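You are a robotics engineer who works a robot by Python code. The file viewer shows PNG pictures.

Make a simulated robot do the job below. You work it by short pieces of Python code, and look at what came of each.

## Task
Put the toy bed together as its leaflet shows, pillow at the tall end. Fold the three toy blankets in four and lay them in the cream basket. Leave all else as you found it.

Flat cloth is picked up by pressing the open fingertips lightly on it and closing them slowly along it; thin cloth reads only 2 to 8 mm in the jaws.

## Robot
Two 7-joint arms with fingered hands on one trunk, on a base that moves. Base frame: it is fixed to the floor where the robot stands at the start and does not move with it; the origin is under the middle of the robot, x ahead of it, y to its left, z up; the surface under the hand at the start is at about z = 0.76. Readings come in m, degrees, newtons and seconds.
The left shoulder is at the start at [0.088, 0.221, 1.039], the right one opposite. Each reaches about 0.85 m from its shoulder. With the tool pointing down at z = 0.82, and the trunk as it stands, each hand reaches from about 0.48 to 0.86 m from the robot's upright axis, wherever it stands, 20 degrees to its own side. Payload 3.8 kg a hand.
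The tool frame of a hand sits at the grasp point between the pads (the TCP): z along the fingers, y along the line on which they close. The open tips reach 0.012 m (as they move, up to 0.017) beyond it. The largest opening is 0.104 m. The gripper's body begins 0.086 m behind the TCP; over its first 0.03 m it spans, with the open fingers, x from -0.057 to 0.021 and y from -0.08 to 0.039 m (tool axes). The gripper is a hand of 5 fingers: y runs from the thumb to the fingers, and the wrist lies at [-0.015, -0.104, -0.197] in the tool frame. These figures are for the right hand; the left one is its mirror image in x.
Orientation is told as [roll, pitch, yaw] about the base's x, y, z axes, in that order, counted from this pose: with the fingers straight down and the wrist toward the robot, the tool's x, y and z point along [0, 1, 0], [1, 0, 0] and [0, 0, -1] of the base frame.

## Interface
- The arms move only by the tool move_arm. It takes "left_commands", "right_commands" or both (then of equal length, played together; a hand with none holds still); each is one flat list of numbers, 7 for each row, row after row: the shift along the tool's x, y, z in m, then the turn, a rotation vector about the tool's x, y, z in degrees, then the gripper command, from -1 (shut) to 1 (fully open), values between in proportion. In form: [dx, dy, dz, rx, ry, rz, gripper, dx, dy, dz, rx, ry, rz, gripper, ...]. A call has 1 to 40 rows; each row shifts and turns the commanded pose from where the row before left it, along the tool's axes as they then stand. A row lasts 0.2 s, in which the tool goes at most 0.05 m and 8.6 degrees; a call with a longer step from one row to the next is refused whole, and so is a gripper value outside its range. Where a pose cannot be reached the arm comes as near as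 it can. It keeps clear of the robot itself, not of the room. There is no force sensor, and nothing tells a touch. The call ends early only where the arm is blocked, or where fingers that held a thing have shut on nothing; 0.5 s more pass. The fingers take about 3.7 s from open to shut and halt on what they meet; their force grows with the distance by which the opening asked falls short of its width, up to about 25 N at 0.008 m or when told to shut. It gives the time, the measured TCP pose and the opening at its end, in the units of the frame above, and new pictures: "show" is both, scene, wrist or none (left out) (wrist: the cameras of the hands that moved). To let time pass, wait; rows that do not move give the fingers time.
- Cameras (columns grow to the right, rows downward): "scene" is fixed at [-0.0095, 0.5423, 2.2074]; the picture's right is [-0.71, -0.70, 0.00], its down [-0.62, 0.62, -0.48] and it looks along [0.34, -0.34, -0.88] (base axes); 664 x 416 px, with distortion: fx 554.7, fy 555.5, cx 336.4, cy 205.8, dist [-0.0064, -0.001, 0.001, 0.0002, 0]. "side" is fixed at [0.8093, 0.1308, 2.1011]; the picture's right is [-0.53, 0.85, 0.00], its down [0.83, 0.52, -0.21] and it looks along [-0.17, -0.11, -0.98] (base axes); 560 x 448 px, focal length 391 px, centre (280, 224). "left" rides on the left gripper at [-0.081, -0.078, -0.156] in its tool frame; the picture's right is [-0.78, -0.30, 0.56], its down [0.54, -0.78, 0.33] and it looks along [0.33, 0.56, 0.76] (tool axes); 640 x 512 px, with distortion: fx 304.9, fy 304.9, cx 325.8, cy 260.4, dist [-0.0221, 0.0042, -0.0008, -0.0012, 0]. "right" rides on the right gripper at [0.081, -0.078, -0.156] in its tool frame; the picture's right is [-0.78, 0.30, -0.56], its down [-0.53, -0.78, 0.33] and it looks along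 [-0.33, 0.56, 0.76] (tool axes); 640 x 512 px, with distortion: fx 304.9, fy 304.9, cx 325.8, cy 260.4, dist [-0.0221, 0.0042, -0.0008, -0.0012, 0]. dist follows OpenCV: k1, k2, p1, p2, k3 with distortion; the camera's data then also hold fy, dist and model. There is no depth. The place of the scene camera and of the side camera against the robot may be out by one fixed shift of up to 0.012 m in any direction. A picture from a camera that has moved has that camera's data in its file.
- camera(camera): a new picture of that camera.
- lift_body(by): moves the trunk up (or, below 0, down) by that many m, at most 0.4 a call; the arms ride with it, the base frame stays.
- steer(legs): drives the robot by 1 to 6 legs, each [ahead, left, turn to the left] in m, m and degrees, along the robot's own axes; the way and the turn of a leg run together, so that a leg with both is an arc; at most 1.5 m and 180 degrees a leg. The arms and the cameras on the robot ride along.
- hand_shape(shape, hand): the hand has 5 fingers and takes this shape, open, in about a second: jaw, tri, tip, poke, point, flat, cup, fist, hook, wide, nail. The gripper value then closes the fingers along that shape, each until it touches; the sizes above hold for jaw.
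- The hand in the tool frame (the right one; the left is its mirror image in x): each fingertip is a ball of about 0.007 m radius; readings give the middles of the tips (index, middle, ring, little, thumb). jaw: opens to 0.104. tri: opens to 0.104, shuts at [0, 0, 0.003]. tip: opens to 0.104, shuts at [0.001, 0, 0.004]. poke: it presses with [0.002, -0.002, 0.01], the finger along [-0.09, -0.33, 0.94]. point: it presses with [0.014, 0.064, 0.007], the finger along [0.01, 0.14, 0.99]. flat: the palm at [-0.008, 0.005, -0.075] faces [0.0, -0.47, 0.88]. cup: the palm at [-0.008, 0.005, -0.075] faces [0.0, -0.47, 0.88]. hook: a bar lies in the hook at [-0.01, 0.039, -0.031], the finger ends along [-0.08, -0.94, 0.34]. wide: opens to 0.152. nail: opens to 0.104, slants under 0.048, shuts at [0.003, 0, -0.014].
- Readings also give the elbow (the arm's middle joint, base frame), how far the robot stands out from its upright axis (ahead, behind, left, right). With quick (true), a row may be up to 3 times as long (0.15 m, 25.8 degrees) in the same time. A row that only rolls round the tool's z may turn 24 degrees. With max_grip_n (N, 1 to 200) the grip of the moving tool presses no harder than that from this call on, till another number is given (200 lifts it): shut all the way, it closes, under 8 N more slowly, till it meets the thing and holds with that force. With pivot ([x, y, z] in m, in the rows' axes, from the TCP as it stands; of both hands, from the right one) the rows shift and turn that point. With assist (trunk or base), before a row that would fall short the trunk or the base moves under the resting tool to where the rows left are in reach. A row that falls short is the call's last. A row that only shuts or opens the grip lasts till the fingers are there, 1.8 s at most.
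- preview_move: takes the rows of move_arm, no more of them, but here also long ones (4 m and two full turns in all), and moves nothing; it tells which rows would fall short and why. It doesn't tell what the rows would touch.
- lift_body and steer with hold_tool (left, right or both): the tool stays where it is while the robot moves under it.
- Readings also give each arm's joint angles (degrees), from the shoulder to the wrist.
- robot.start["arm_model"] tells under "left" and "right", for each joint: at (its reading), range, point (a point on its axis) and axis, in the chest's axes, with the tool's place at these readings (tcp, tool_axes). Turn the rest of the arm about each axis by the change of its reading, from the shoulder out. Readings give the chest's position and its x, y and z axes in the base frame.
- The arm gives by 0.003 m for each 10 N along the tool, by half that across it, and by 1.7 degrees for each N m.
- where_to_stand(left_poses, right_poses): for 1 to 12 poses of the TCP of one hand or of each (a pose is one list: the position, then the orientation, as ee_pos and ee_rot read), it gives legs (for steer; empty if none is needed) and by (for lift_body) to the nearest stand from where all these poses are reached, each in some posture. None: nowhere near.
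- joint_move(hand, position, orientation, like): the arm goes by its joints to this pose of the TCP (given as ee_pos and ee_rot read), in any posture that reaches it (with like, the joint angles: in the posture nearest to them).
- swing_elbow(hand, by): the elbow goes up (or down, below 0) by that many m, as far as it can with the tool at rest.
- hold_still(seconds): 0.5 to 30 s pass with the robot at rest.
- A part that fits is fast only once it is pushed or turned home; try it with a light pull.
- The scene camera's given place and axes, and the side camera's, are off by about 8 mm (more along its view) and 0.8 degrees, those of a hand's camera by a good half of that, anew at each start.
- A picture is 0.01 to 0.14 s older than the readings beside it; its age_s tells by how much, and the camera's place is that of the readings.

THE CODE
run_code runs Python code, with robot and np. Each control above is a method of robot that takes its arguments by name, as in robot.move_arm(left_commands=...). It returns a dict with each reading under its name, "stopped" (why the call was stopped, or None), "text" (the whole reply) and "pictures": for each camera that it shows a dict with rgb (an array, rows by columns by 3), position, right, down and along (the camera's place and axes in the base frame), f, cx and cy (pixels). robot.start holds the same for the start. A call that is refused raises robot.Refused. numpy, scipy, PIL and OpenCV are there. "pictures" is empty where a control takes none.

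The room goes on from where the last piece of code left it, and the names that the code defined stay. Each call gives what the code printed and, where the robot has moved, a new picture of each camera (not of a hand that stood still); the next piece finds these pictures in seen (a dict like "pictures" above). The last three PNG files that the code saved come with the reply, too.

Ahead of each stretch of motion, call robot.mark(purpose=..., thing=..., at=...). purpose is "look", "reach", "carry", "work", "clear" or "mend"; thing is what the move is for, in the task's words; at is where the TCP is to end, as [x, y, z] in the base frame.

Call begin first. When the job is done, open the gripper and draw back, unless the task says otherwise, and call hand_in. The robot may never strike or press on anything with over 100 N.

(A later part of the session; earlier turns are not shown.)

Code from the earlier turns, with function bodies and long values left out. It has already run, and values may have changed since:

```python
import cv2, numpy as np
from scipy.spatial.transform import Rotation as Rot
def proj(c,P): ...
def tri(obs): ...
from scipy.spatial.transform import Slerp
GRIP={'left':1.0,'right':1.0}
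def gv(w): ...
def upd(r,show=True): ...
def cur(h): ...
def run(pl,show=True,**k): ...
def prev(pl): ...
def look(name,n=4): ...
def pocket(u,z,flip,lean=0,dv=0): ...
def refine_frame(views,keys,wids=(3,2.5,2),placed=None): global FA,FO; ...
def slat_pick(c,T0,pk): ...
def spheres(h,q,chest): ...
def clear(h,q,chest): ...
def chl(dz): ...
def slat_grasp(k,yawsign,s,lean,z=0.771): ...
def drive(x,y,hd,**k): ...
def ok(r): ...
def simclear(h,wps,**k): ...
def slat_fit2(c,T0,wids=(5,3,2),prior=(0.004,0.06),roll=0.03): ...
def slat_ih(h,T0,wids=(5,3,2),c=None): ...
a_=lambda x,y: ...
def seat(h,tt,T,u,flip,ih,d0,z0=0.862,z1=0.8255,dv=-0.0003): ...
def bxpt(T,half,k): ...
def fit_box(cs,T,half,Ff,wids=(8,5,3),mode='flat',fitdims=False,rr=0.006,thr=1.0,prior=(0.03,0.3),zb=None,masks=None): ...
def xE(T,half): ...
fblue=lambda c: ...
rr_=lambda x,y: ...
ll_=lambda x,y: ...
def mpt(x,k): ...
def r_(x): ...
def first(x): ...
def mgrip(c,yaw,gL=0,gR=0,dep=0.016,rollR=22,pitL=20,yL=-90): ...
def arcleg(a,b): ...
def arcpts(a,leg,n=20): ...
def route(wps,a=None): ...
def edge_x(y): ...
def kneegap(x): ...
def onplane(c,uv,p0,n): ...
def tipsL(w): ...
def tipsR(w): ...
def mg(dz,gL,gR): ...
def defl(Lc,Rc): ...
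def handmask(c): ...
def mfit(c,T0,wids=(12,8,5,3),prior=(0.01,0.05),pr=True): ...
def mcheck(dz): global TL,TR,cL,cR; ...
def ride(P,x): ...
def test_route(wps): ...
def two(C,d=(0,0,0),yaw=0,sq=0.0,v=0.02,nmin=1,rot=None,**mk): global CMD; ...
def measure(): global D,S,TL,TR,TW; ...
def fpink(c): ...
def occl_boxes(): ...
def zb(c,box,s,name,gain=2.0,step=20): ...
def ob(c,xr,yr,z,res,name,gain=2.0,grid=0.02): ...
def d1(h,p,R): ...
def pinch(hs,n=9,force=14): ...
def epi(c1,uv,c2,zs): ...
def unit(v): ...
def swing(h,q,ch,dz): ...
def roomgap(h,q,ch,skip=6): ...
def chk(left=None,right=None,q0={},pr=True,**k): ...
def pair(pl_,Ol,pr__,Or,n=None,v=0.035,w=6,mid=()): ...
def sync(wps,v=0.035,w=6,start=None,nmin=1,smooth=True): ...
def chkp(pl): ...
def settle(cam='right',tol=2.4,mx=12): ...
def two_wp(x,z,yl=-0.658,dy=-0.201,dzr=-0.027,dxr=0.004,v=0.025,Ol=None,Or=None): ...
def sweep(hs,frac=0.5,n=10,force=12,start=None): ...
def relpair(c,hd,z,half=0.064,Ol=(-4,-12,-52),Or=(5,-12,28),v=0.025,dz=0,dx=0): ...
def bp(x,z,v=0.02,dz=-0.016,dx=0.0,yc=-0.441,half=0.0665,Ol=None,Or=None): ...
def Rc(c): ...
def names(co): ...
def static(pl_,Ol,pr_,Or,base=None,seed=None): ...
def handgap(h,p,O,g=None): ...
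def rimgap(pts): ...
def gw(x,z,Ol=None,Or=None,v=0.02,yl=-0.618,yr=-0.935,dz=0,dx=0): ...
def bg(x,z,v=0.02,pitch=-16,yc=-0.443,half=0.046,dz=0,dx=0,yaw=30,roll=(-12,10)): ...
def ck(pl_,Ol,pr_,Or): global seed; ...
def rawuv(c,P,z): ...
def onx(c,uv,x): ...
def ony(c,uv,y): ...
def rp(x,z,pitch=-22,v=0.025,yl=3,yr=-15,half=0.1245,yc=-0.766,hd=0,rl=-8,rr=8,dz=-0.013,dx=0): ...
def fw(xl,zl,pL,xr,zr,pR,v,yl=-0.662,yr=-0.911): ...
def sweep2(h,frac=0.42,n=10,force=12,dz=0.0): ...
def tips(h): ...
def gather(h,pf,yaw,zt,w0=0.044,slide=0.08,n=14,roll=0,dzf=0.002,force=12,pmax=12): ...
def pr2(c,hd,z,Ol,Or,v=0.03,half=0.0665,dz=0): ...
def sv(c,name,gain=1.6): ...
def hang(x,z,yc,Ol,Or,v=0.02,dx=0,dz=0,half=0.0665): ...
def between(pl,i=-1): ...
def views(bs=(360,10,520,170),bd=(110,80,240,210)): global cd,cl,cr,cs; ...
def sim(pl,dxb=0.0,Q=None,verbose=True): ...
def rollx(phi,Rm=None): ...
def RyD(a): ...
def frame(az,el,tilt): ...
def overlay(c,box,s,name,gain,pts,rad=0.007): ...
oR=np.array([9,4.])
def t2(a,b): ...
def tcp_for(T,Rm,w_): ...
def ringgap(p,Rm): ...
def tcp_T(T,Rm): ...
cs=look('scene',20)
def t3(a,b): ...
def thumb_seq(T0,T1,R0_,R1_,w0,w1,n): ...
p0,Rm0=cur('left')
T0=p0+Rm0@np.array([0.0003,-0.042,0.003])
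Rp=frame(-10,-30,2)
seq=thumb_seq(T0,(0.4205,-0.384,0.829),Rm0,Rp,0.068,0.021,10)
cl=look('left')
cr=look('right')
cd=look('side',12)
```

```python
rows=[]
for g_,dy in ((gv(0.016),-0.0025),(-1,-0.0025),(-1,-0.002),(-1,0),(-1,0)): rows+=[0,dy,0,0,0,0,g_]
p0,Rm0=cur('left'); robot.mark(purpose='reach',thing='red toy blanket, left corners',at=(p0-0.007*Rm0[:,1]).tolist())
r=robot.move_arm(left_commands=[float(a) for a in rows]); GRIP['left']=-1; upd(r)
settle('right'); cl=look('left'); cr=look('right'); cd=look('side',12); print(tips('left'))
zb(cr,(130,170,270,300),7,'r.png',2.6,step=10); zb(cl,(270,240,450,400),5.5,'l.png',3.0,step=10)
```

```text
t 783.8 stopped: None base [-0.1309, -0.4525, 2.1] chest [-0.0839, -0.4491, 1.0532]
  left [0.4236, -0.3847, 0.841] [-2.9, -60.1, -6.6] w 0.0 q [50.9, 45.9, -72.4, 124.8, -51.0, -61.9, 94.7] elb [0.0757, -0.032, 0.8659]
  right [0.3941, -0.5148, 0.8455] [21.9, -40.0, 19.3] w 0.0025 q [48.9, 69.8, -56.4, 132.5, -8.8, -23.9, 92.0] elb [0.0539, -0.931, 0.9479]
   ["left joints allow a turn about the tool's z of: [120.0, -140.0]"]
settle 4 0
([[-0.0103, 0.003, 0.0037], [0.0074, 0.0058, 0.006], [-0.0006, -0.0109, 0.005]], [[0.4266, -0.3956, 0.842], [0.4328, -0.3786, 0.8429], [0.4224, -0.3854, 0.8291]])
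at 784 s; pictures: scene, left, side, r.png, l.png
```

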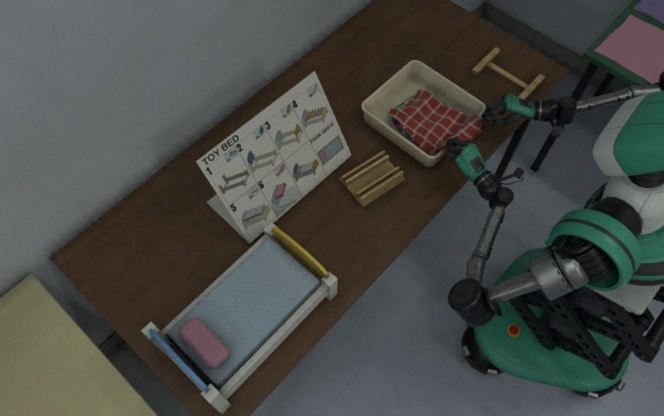

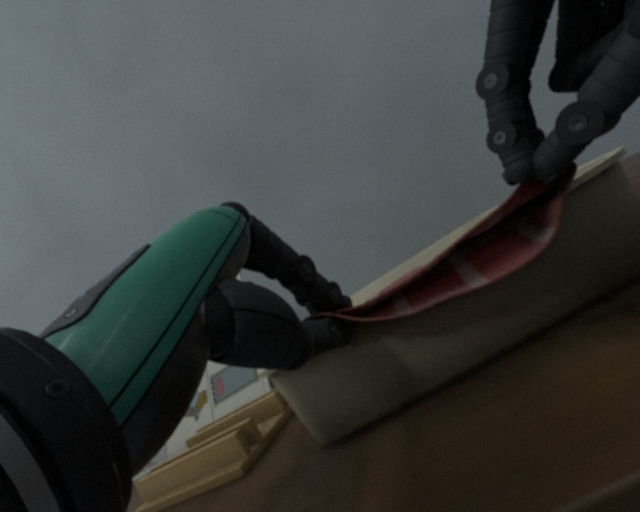

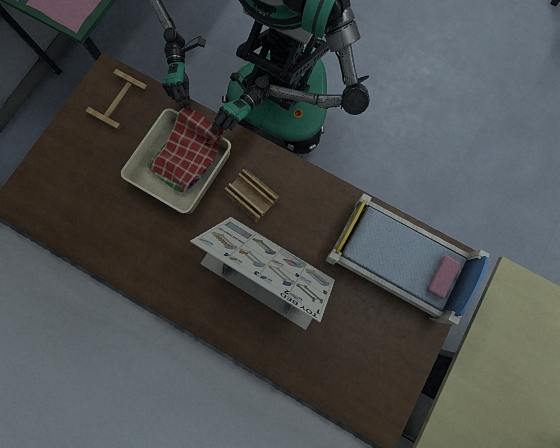

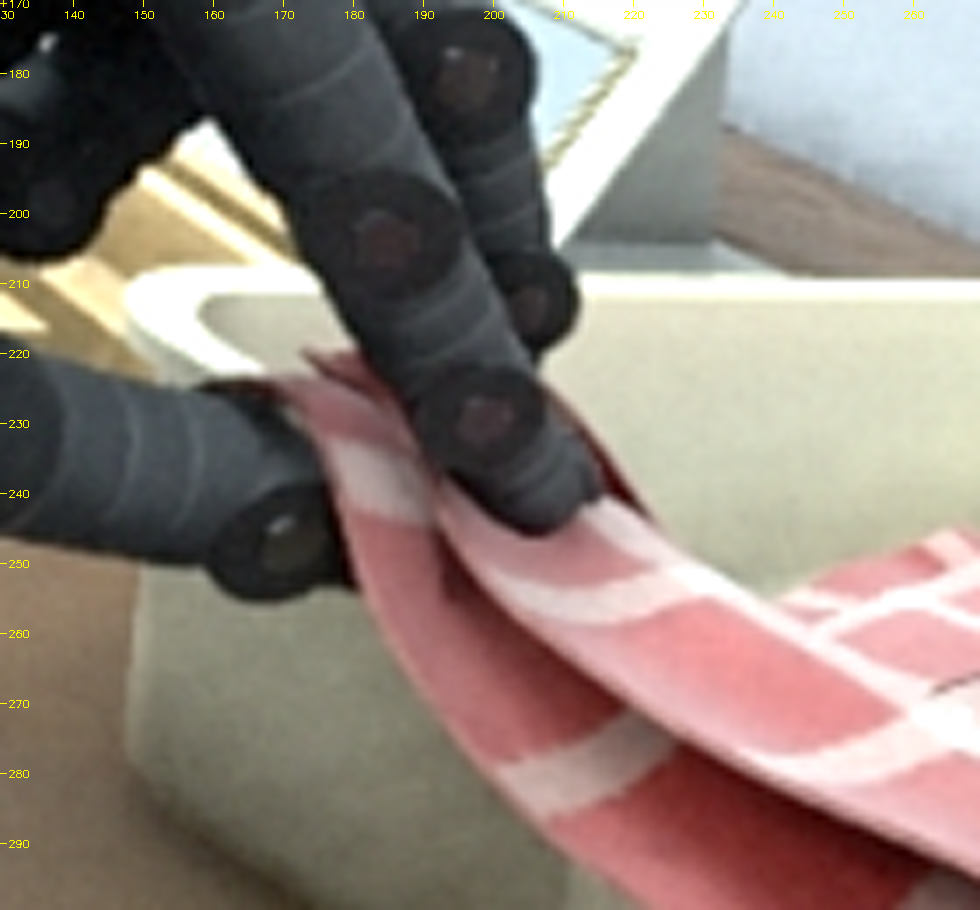

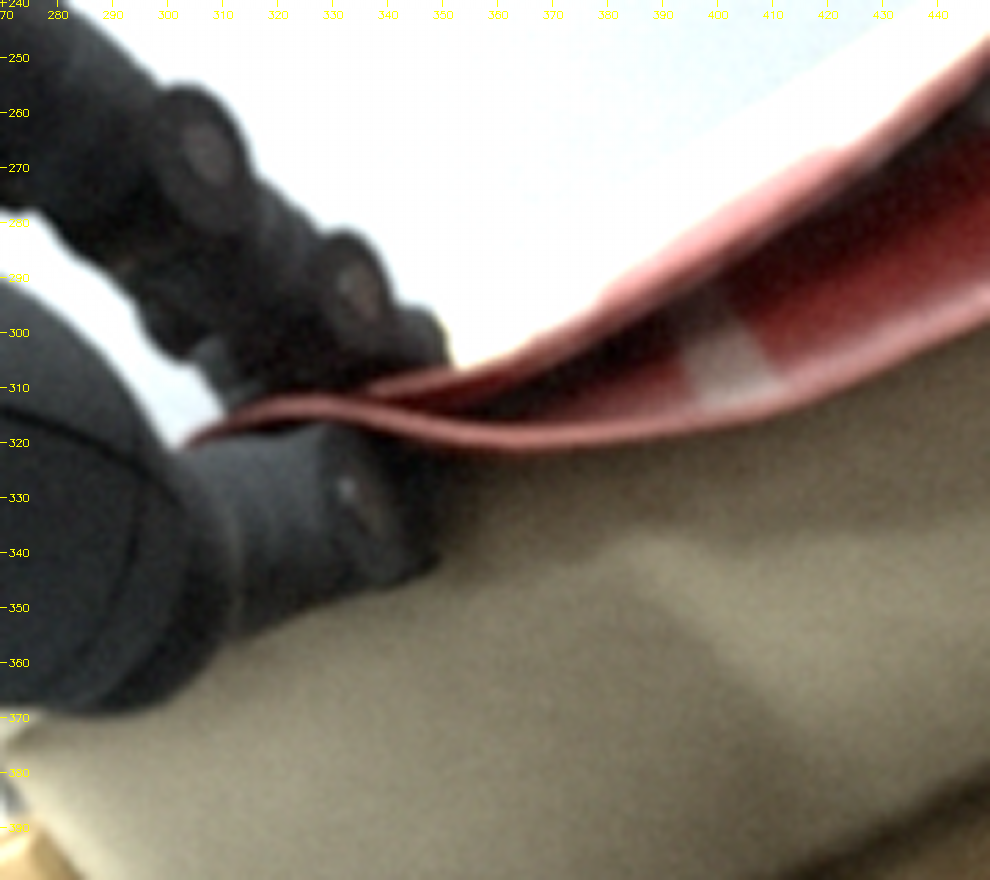

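```python
r=robot.hold_still(seconds=0.5); upd(r); print(tips('left'),tips('right'))
cl=look('left'); cr=look('right'); zb(cr,(130,170,270,300),7,'r.png',2.6,step=10); zb(cl,(270,240,450,400),5.5,'l.png',3.0,step=10)
```

```text
t 784.5 stopped: None base [-0.1309, -0.4525, 2.1] chest [-0.0839, -0.4492, 1.0532]
  left [0.4235, -0.3849, 0.8412] [-2.9, -60.1, -6.6] w 0.0 q [50.9, 45.9, -72.4, 124.9, -51.0, -61.9, 94.6] elb [0.0757, -0.032, 0.8659]
  right [0.394, -0.5149, 0.8456] [21.9, -40.0, 19.3] w 0.0025 q [48.9, 69.8, -56.4, 132.5, -8.8, -23.9, 92.0] elb [0.0539, -0.931, 0.9479]
([[-0.0099, 0.0016, 0.0039], [0.0097, 0.0058, 0.0064], [-0.0006, -0.0109, 0.005]], [[0.4261, -0.3953, 0.8409], [0.4334, -0.3766, 0.8428], [0.4223, -0.3856, 0.8293]]) ([[0.0073, 0.0065, 0.003], [-0.0088, 0.0056, 0.0033], [0.0017, 0.0004, 0.0008]], [[0.3961, -0.5058, 0.8497], [0.4042, -0.5187, 0.8443], [0.3937, -0.513, 0.8458]])
at 785 s; pictures: scene, side, r.png, l.png
```

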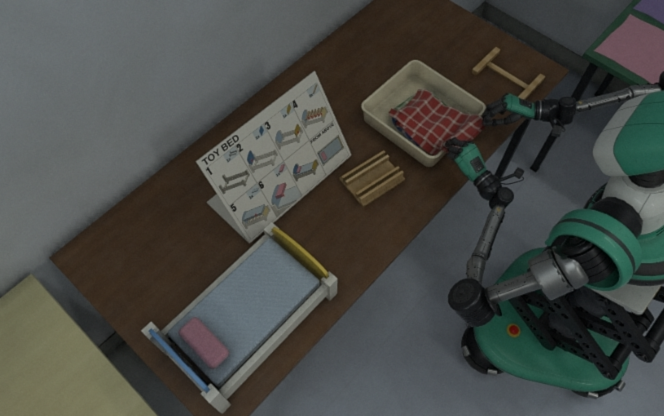

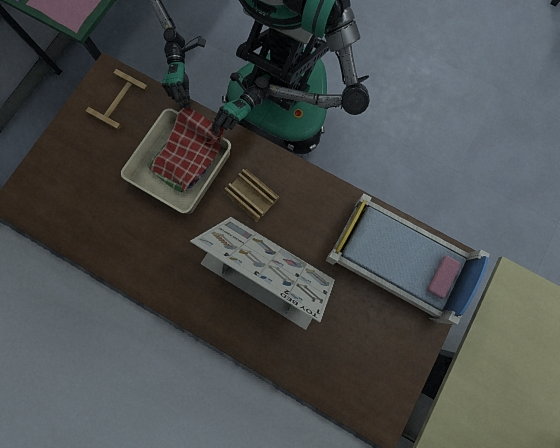

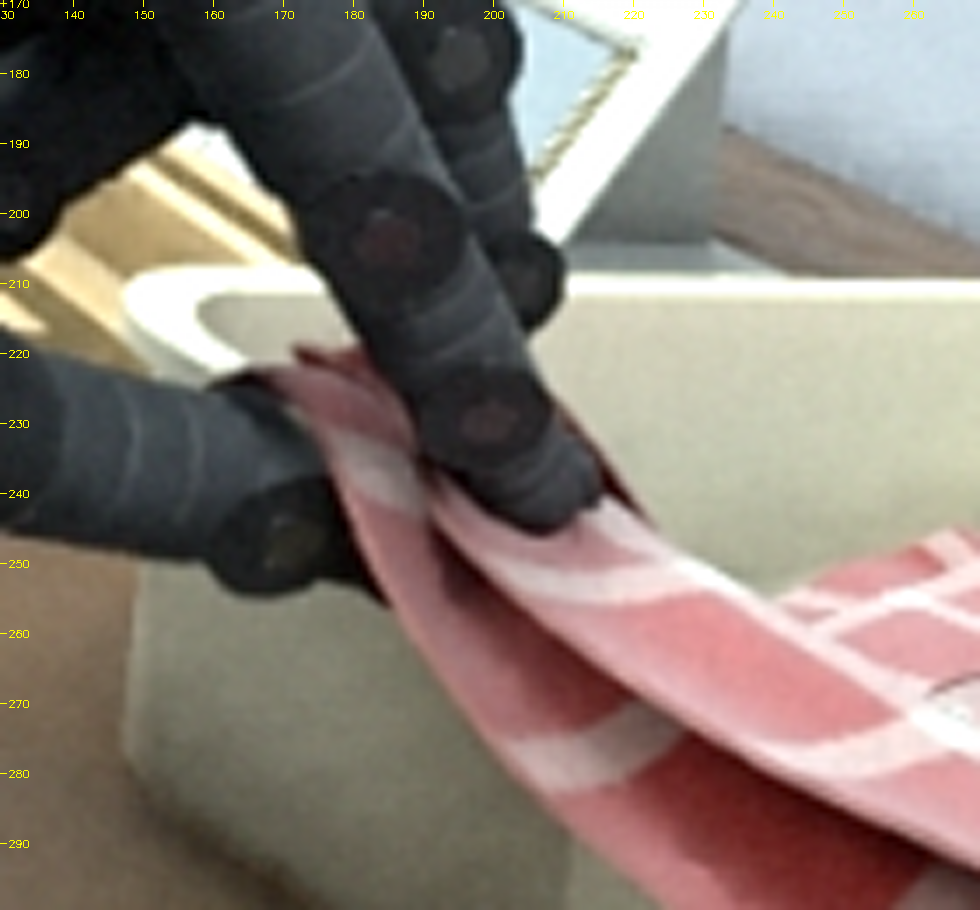

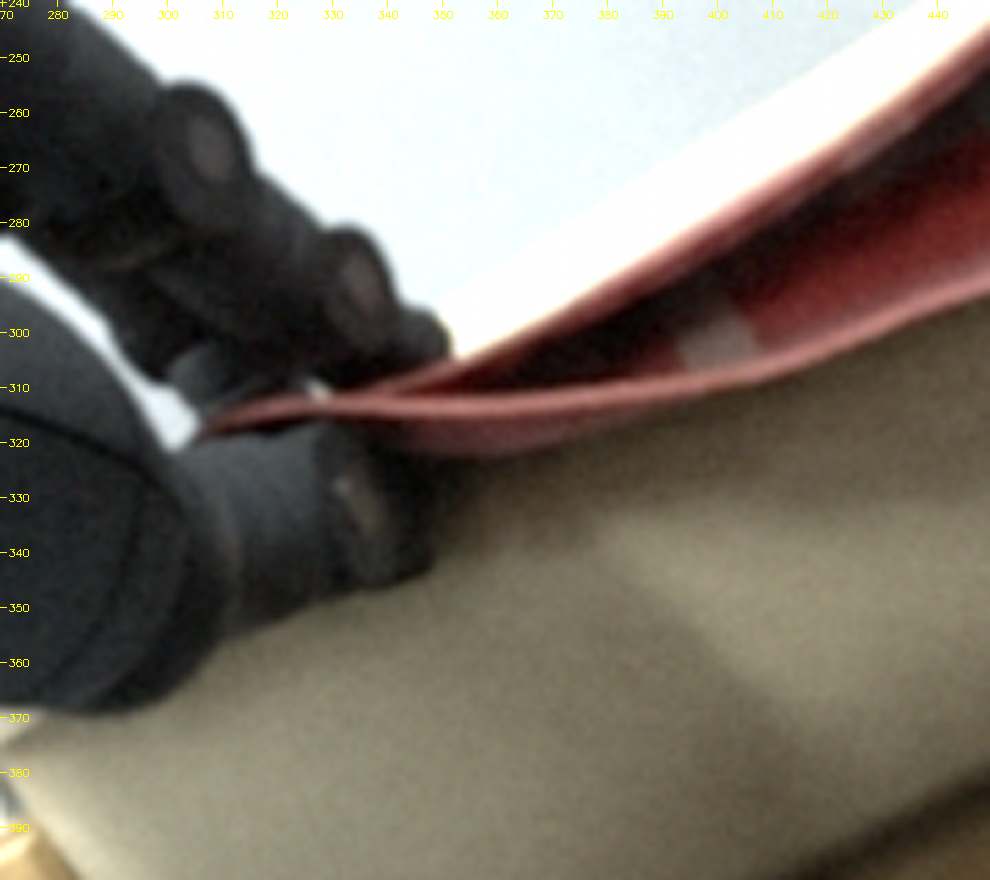

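```python
p0,Rm0=cur('left'); dv=Rm0.T@np.array([-0.002,0,0.0003])
robot.mark(purpose='reach',thing='red toy blanket, left corners',at=(p0+[-0.008,0,0.001]).tolist())
r=robot.move_arm(left_commands=[float(a) for a in (list(dv)+[0,0,0,-1])*4+[0,0,0,0,0,0,-1]*2]); upd(r)
settle('right'); cl=look('left'); cr=look('right'); print(tips('left'))
zb(cr,(130,170,270,300),7,'r.png',2.6,step=10); zb(cl,(270,240,450,400),5.5,'l.png',3.0,step=10)
```

```text
t 786.0 stopped: None base [-0.1309, -0.4525, 2.1] chest [-0.0839, -0.4491, 1.0532]
  left [0.4153, -0.3842, 0.8421] [-2.9, -60.1, -6.6] w 0.0 q [50.1, 46.5, -72.5, 126.4, -51.4, -62.6, 94.2] elb [0.0719, -0.0301, 0.866]
  right [0.3941, -0.5148, 0.8456] [21.9, -40.0, 19.3] w 0.0025 q [48.9, 69.9, -56.4, 132.6, -8.8, -23.9, 92.0] elb [0.0539, -0.931, 0.9479]
   ["left joints allow a turn about the tool's z of: [120.0, -140.0]"]
settle 0 9
([[-0.0099, 0.0016, 0.0039], [0.0097, 0.0058, 0.0064], [-0.0006, -0.0109, 0.005]], [[0.4179, -0.3946, 0.8418], [0.4252, -0.3759, 0.8437], [0.4141, -0.3849, 0.8302]])
at 786 s; pictures: scene, left, side, r.png, l.png
```

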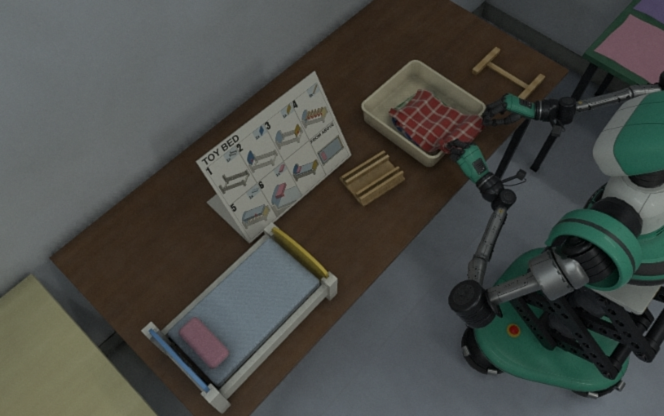

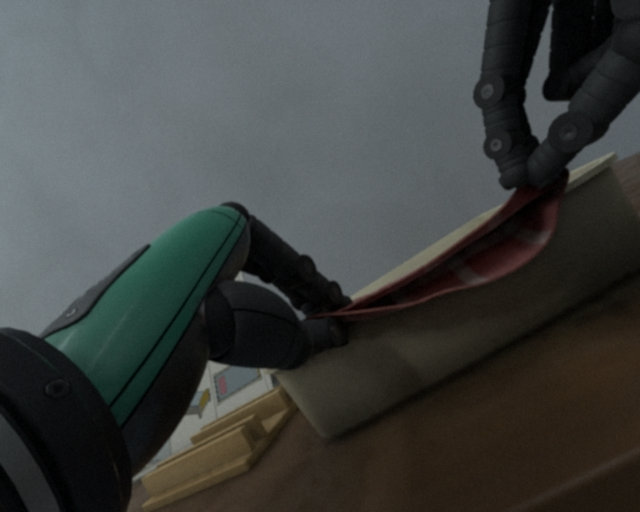

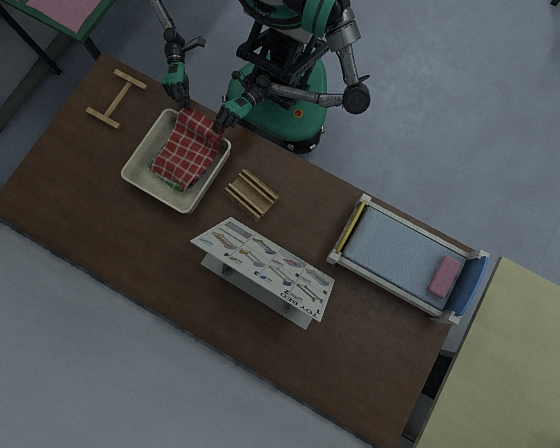

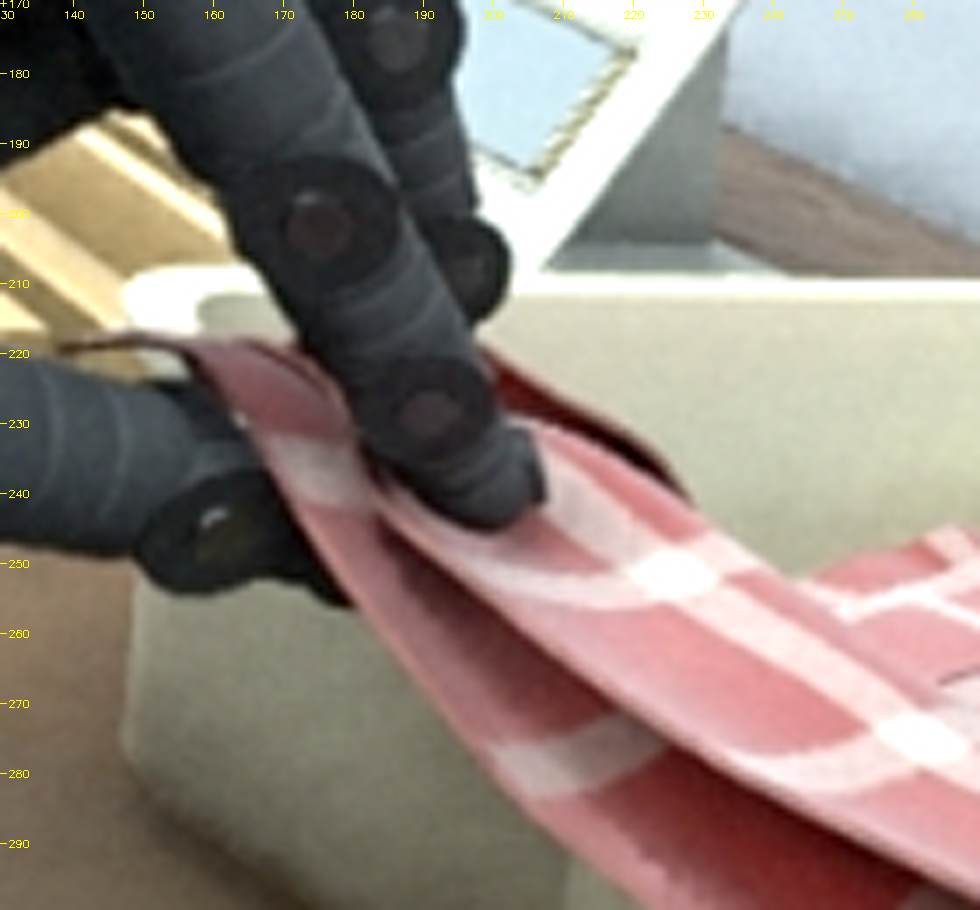

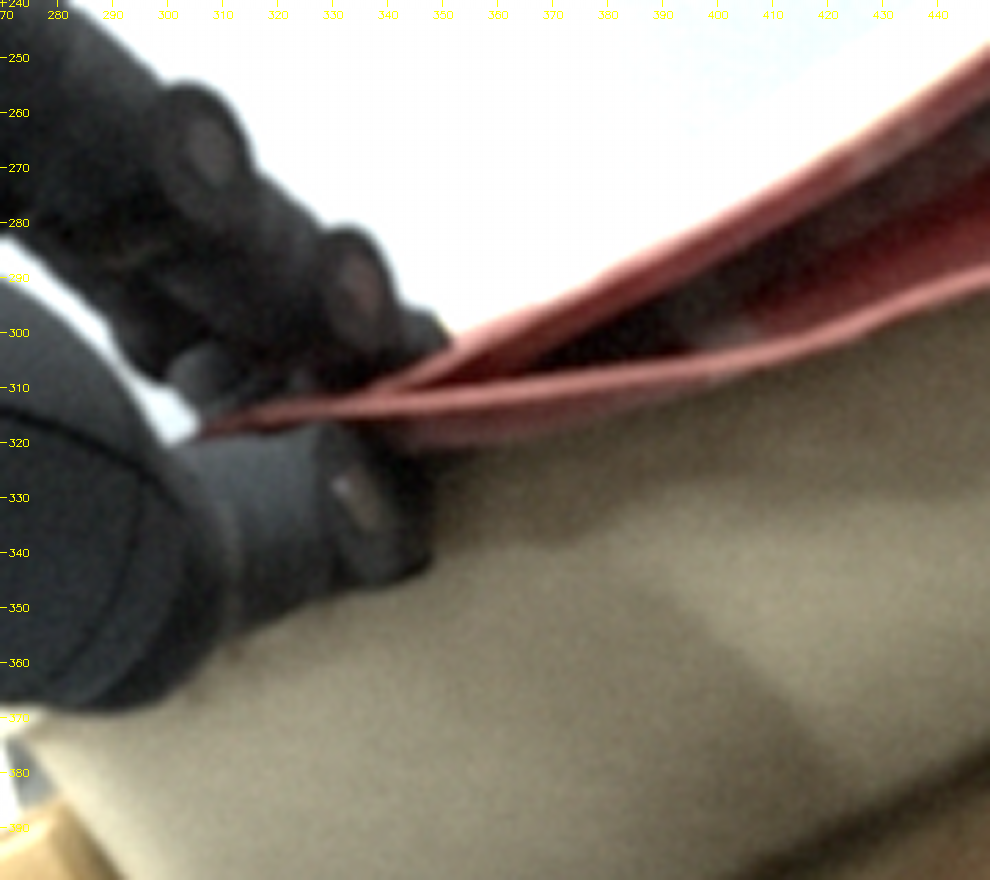

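```python
WH=[((0.432,-0.384,0.885),(-4,-52,-7),(0.416,-0.512,0.892),(21,-37,19),0.012),
    ((0.495,-0.380,0.985),(-8,-34,-9),(0.490,-0.508,0.995),(18,-29,19),0.02),
    ((0.540,-0.377,1.065),(-11,-20,-11),(0.540,-0.505,1.075),(15,-22,19),0.018),
    ((0.515,-0.375,1.108),(-12,-14,-12),(0.517,-0.503,1.119),(14,-18,19),0.009)]
pl=sync(WH,w=4.5); m=chkp(pl); prev(pl); print([float(a) for a in between(pl)])
```

```text
23 rows; gaps L,R,between, -err [ 0.105  0.064  0.06  -0.   ] {'left': ([108.0, 30.0, -54.0, 86.0, 65.0, -80.0, 39.0], [0.21, -0.09, 1.07]), 'right': ([114.0, 39.0, -63.0, 89.0, 76.0, -69.0, 37.0], [0.21, -0.82, 1.09])}
hand distance [0.1283 0.1324 0.1285]
23 rows: ['every row is in reach']
[0.091, 0.09, 0.088, 0.085, 0.083, 0.081, 0.079, 0.077, 0.075, 0.074, 0.073, 0.072, 0.07, 0.069, 0.067, 0.066, 0.064, 0.063, 0.062, 0.062, 0.061, 0.06, 0.06, 0.06]
at 786 s; pictures: scene, side
```

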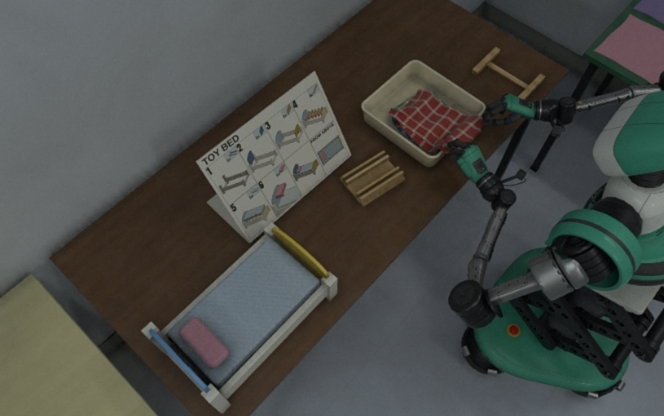

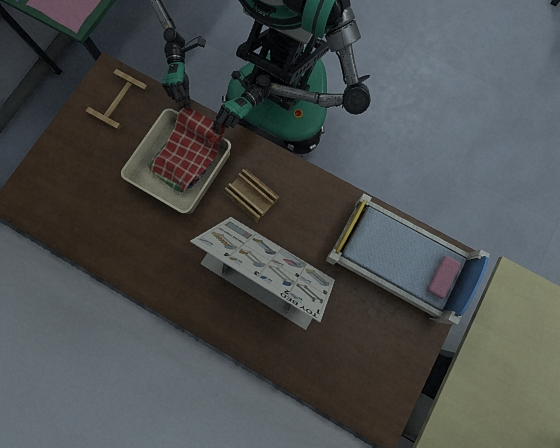

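```python
pl=sync([WH[0]],w=4.5)
robot.mark(purpose='carry',thing='red toy blanket',at=[0.516,-0.439,1.113])
run(pl); views(bs=(380,70,510,190),bd=(140,85,260,205)); print(tips('left'))
```

```text
t 787.6 stopped: None base [-0.1309, -0.4525, 2.1] chest [-0.0838, -0.4492, 1.0532]
  left [0.4324, -0.3834, 0.8851] [-4.3, -51.9, -6.6] w 0.0 q [57.5, 47.1, -66.2, 130.7, -26.7, -62.6, 81.9] elb [0.094, -0.0262, 0.888]
  right [0.4158, -0.5117, 0.892] [21.1, -37.1, 18.9] w 0.0025 q [65.5, 69.0, -61.7, 131.9, 15.4, -29.2, 77.9] elb [0.08, -0.928, 0.97]
   ["left joints allow a turn about the tool's z of: [100.0, -110.0]", "right joints allow a turn about the tool's z of: [130.0, -20.0]"]
settle 0 11
([[-0.0099, 0.0016, 0.0039], [0.0094, 0.0054, 0.0063], [-0.0006, -0.0109, 0.005]], [[0.4347, -0.3939, 0.8844], [0.4422, -0.3756, 0.885], [0.4295, -0.384, 0.8735]])
at 789 s; pictures: scene, right, left, side, w.png, s.png, d.png
```

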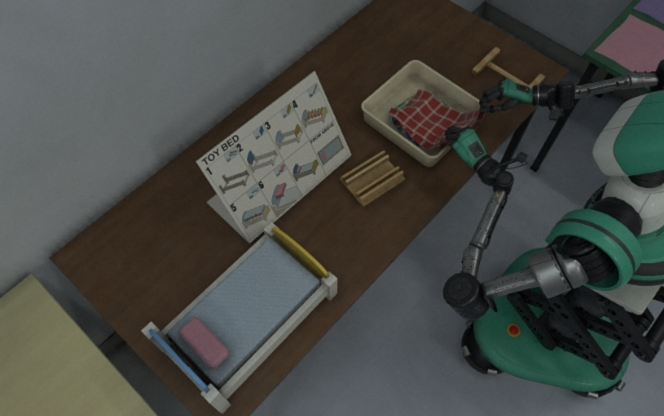

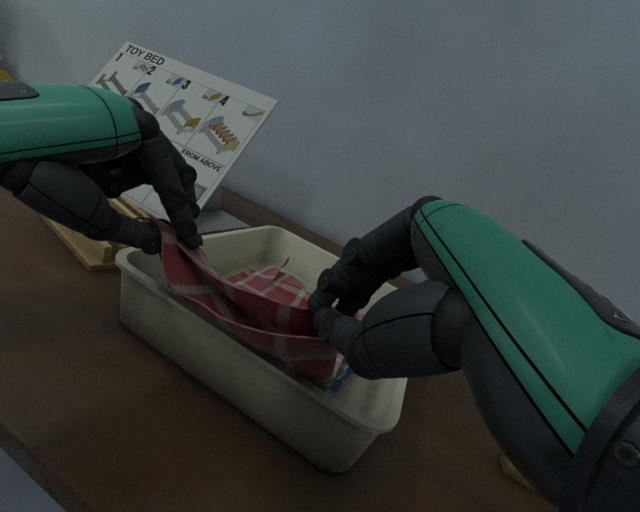

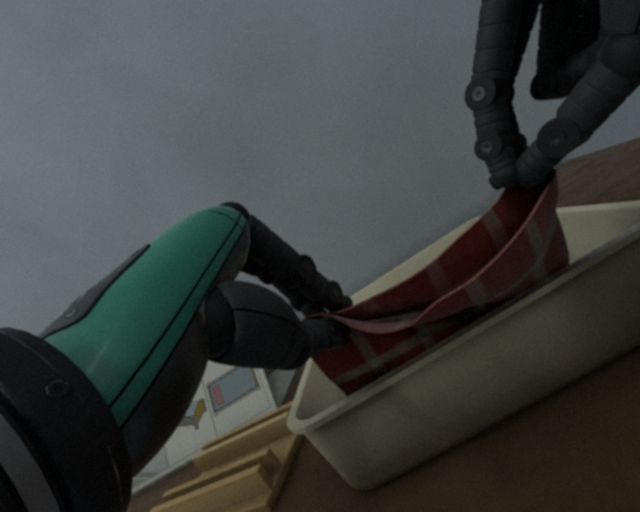

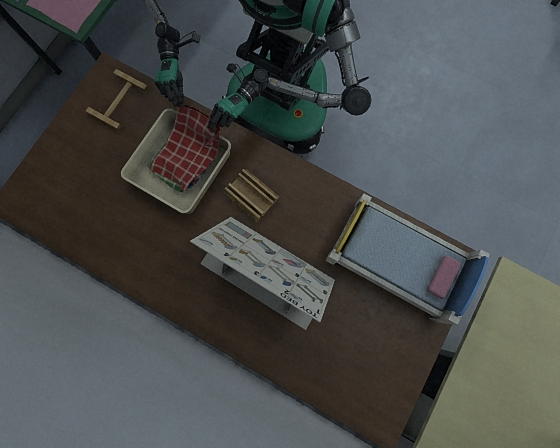

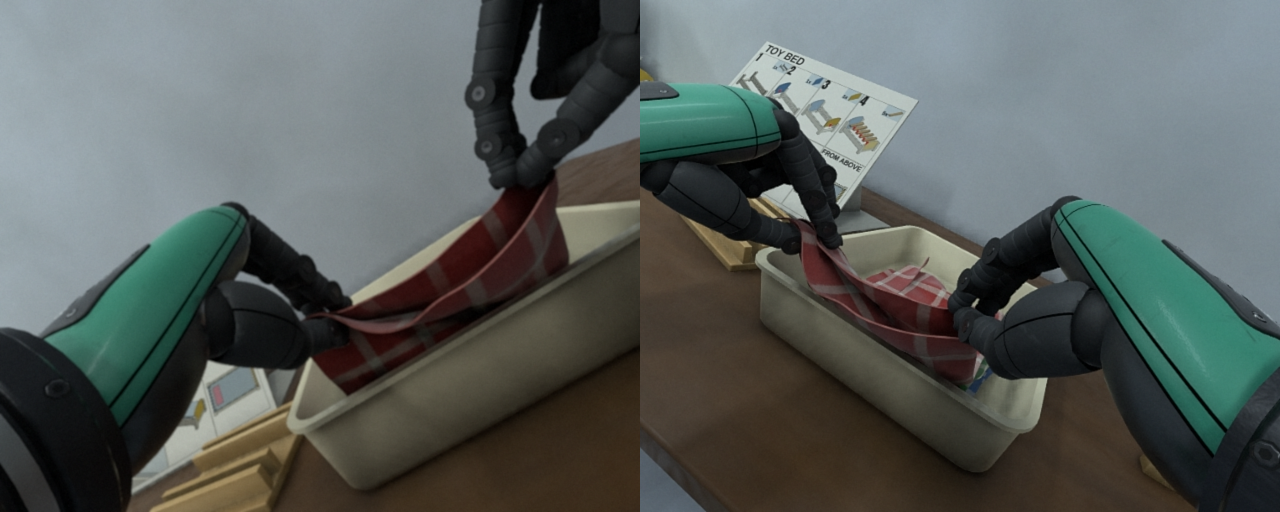

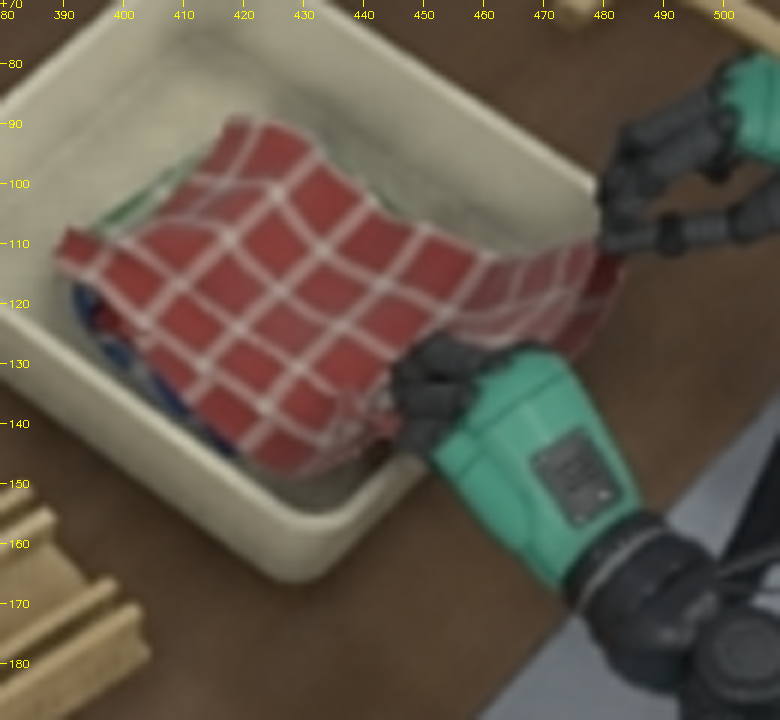

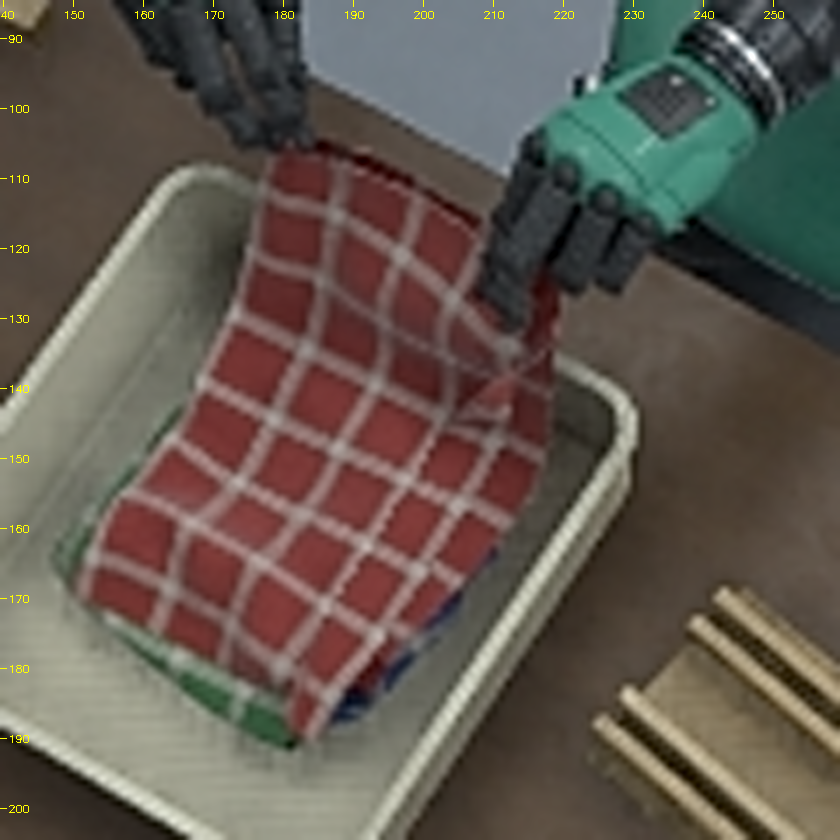

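```python
pl=sync(WH[1:],w=4.5); m=chkp(pl)
if m[3]>-0.002 and m[2]>0.04:
    robot.mark(purpose='carry',thing='red toy blanket',at=[0.516,-0.439,1.113])
    run(pl); settle('right',mx=20); views()
```

```text
19 rows; gaps L,R,between, -err [ 0.116  0.119  0.06  -0.   ] {'left': ([108.0, 30.0, -55.0, 86.0, 66.0, -80.0, 39.0], [0.21, -0.09, 1.07]), 'right': ([113.0, 39.0, -63.0, 89.0, 76.0, -69.0, 37.0], [0.21, -0.82, 1.09])}
hand distance [0.1284 0.1296 0.1285]
t 793.1 stopped: None base [-0.1309, -0.4525, 2.1] chest [-0.0843, -0.4491, 1.0548]
  left [0.5151, -0.3751, 1.1077] [-12.2, -14.1, -12.0] w 0.0 q [105.6, 28.8, -51.6, 86.3, 63.4, -80.9, 38.5] elb [0.2079, -0.0969, 1.0639]
  right [0.5174, -0.5023, 1.119] [13.8, -18.1, 19.1] w 0.0025 q [113.9, 39.4, -64.2, 89.2, 76.5, -68.1, 37.0] elb [0.206, -0.825, 1.0931]
   ["left joints allow a turn about the tool's z of: [90.0, -100.0]", "right joints allow a turn about the tool's z of: [110.0, -90.0]"]
settle 7 17
settle 4 0
at 795 s; pictures: scene, right, left, side, w.png, s.png, d.png
```

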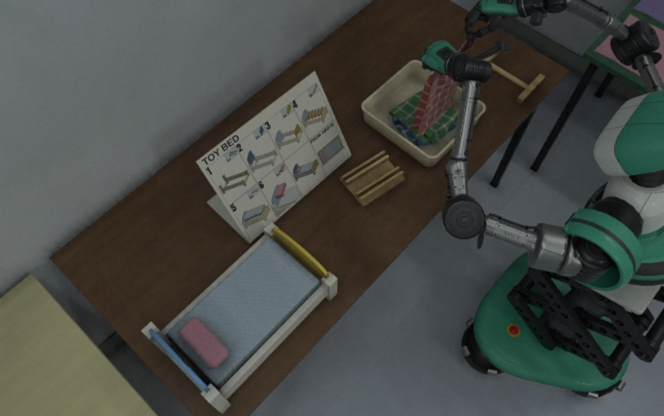

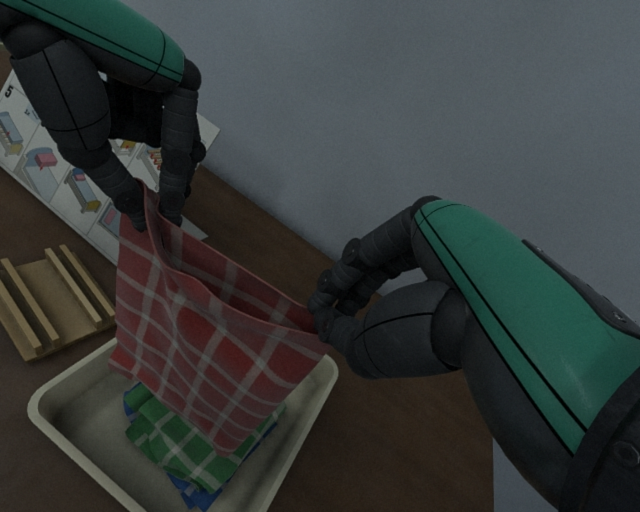

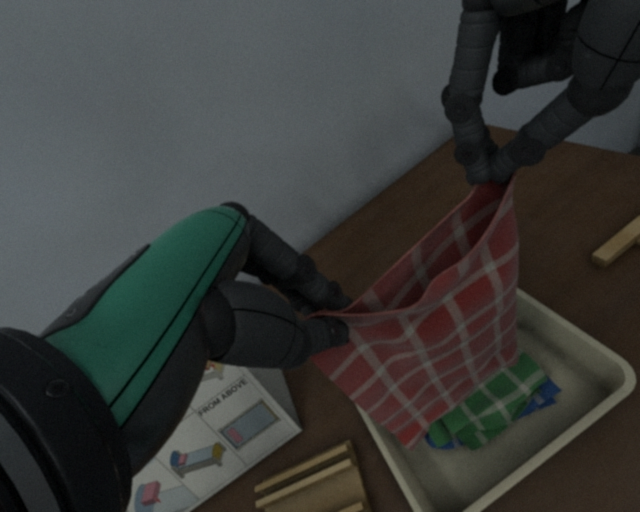

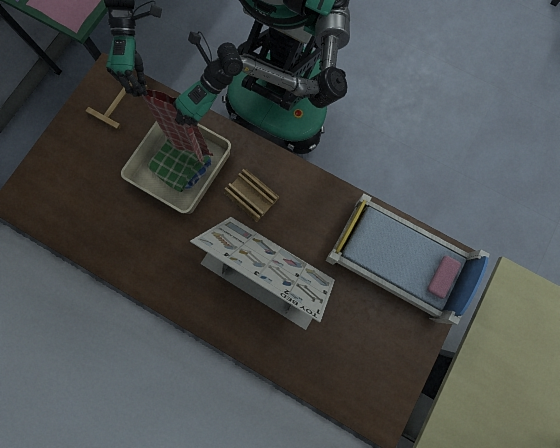

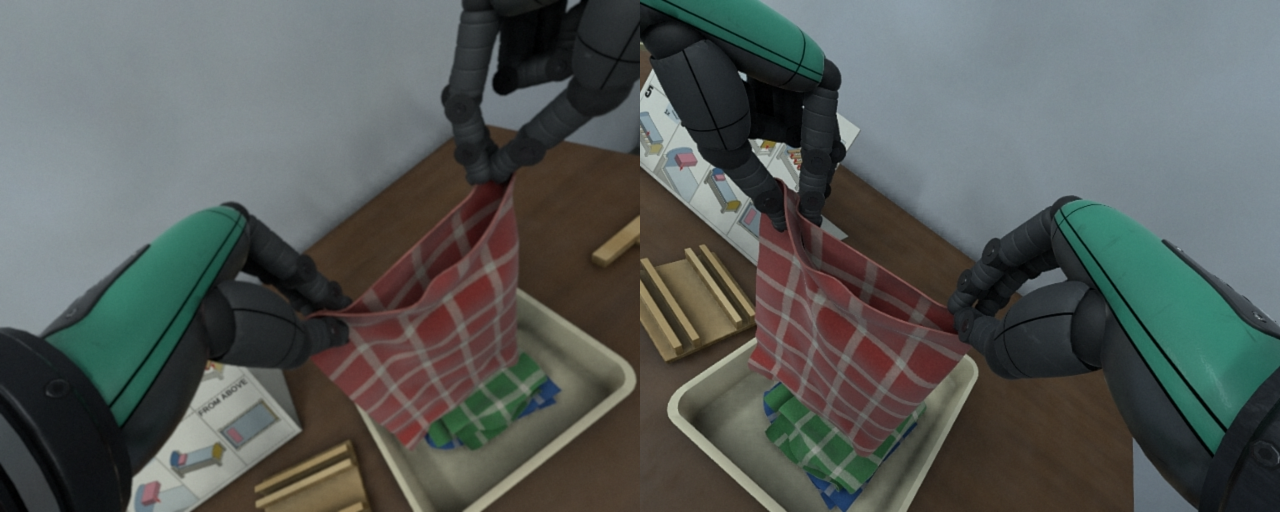

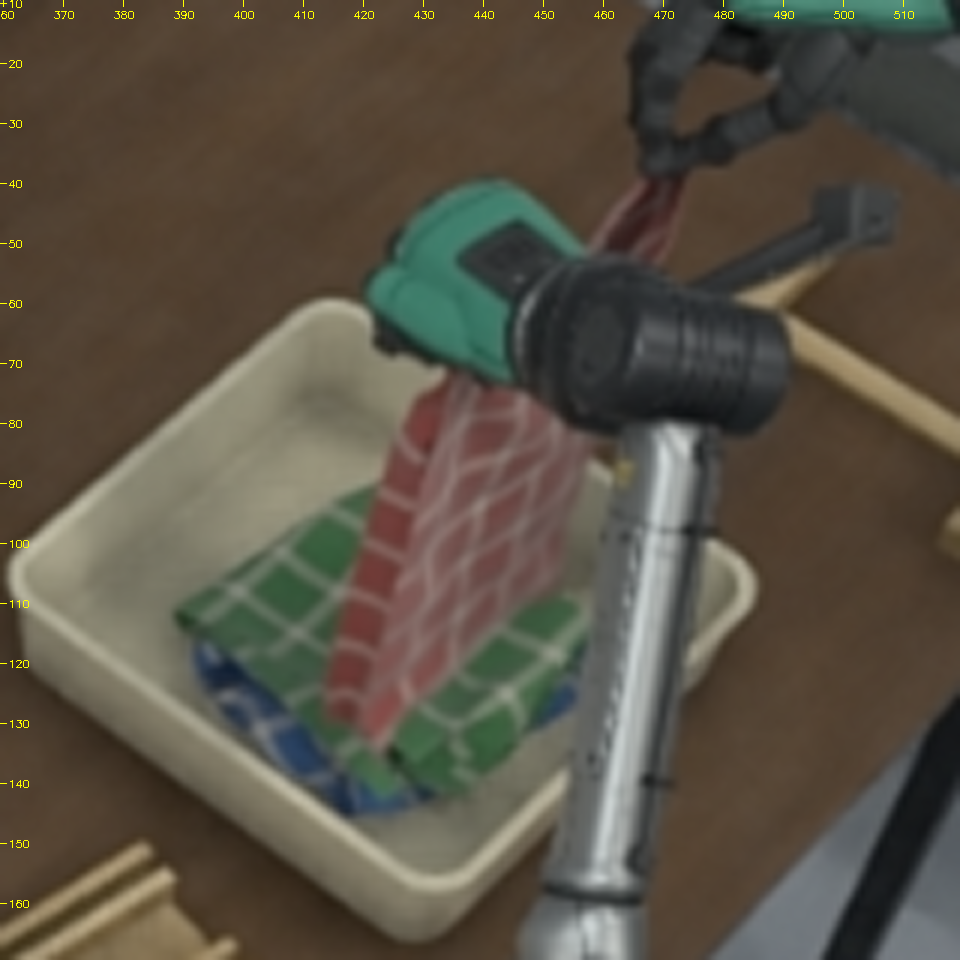

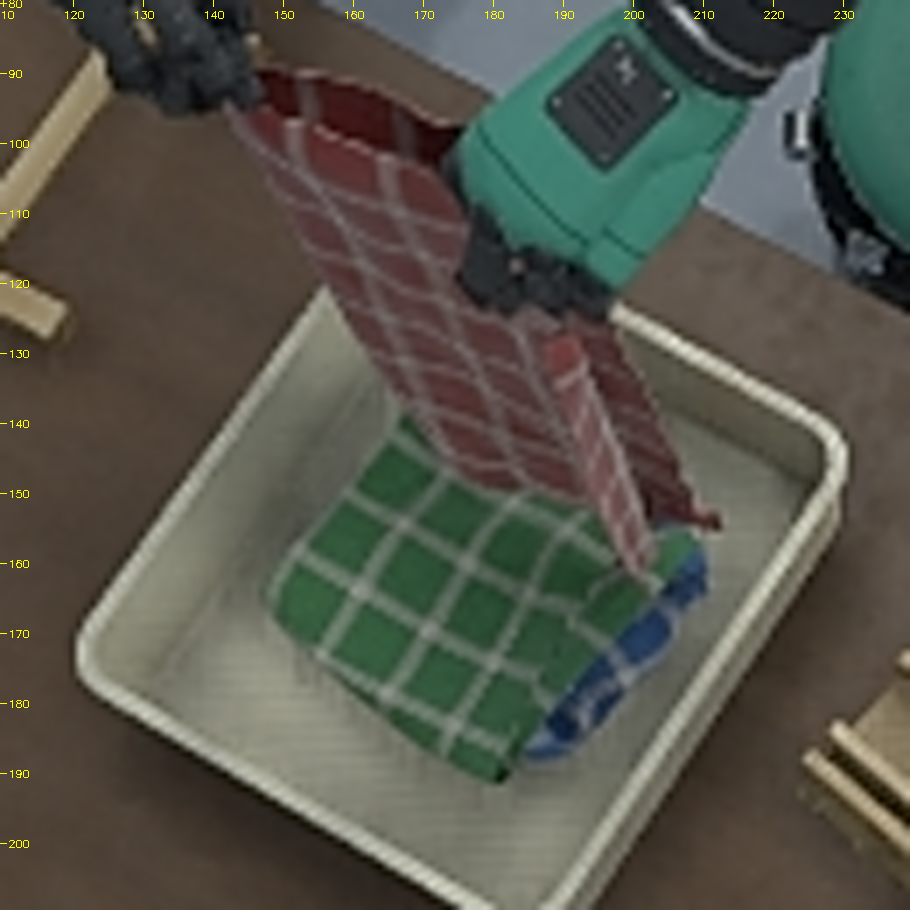

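```python
cd=look('side',20); cs=look('scene',20); cl=look('left'); cr=look('right')
zb(cd,(165,112,222,172),15,'d.png',1.7,step=5); zb(cs,(400,68,465,148),12,'s.png',1.7,step=5); zb(cl,(380,320,580,470),5.5,'l.png',2.2,step=10)
```

```text
at 795 s; pictures: d.png, s.png, l.png
```

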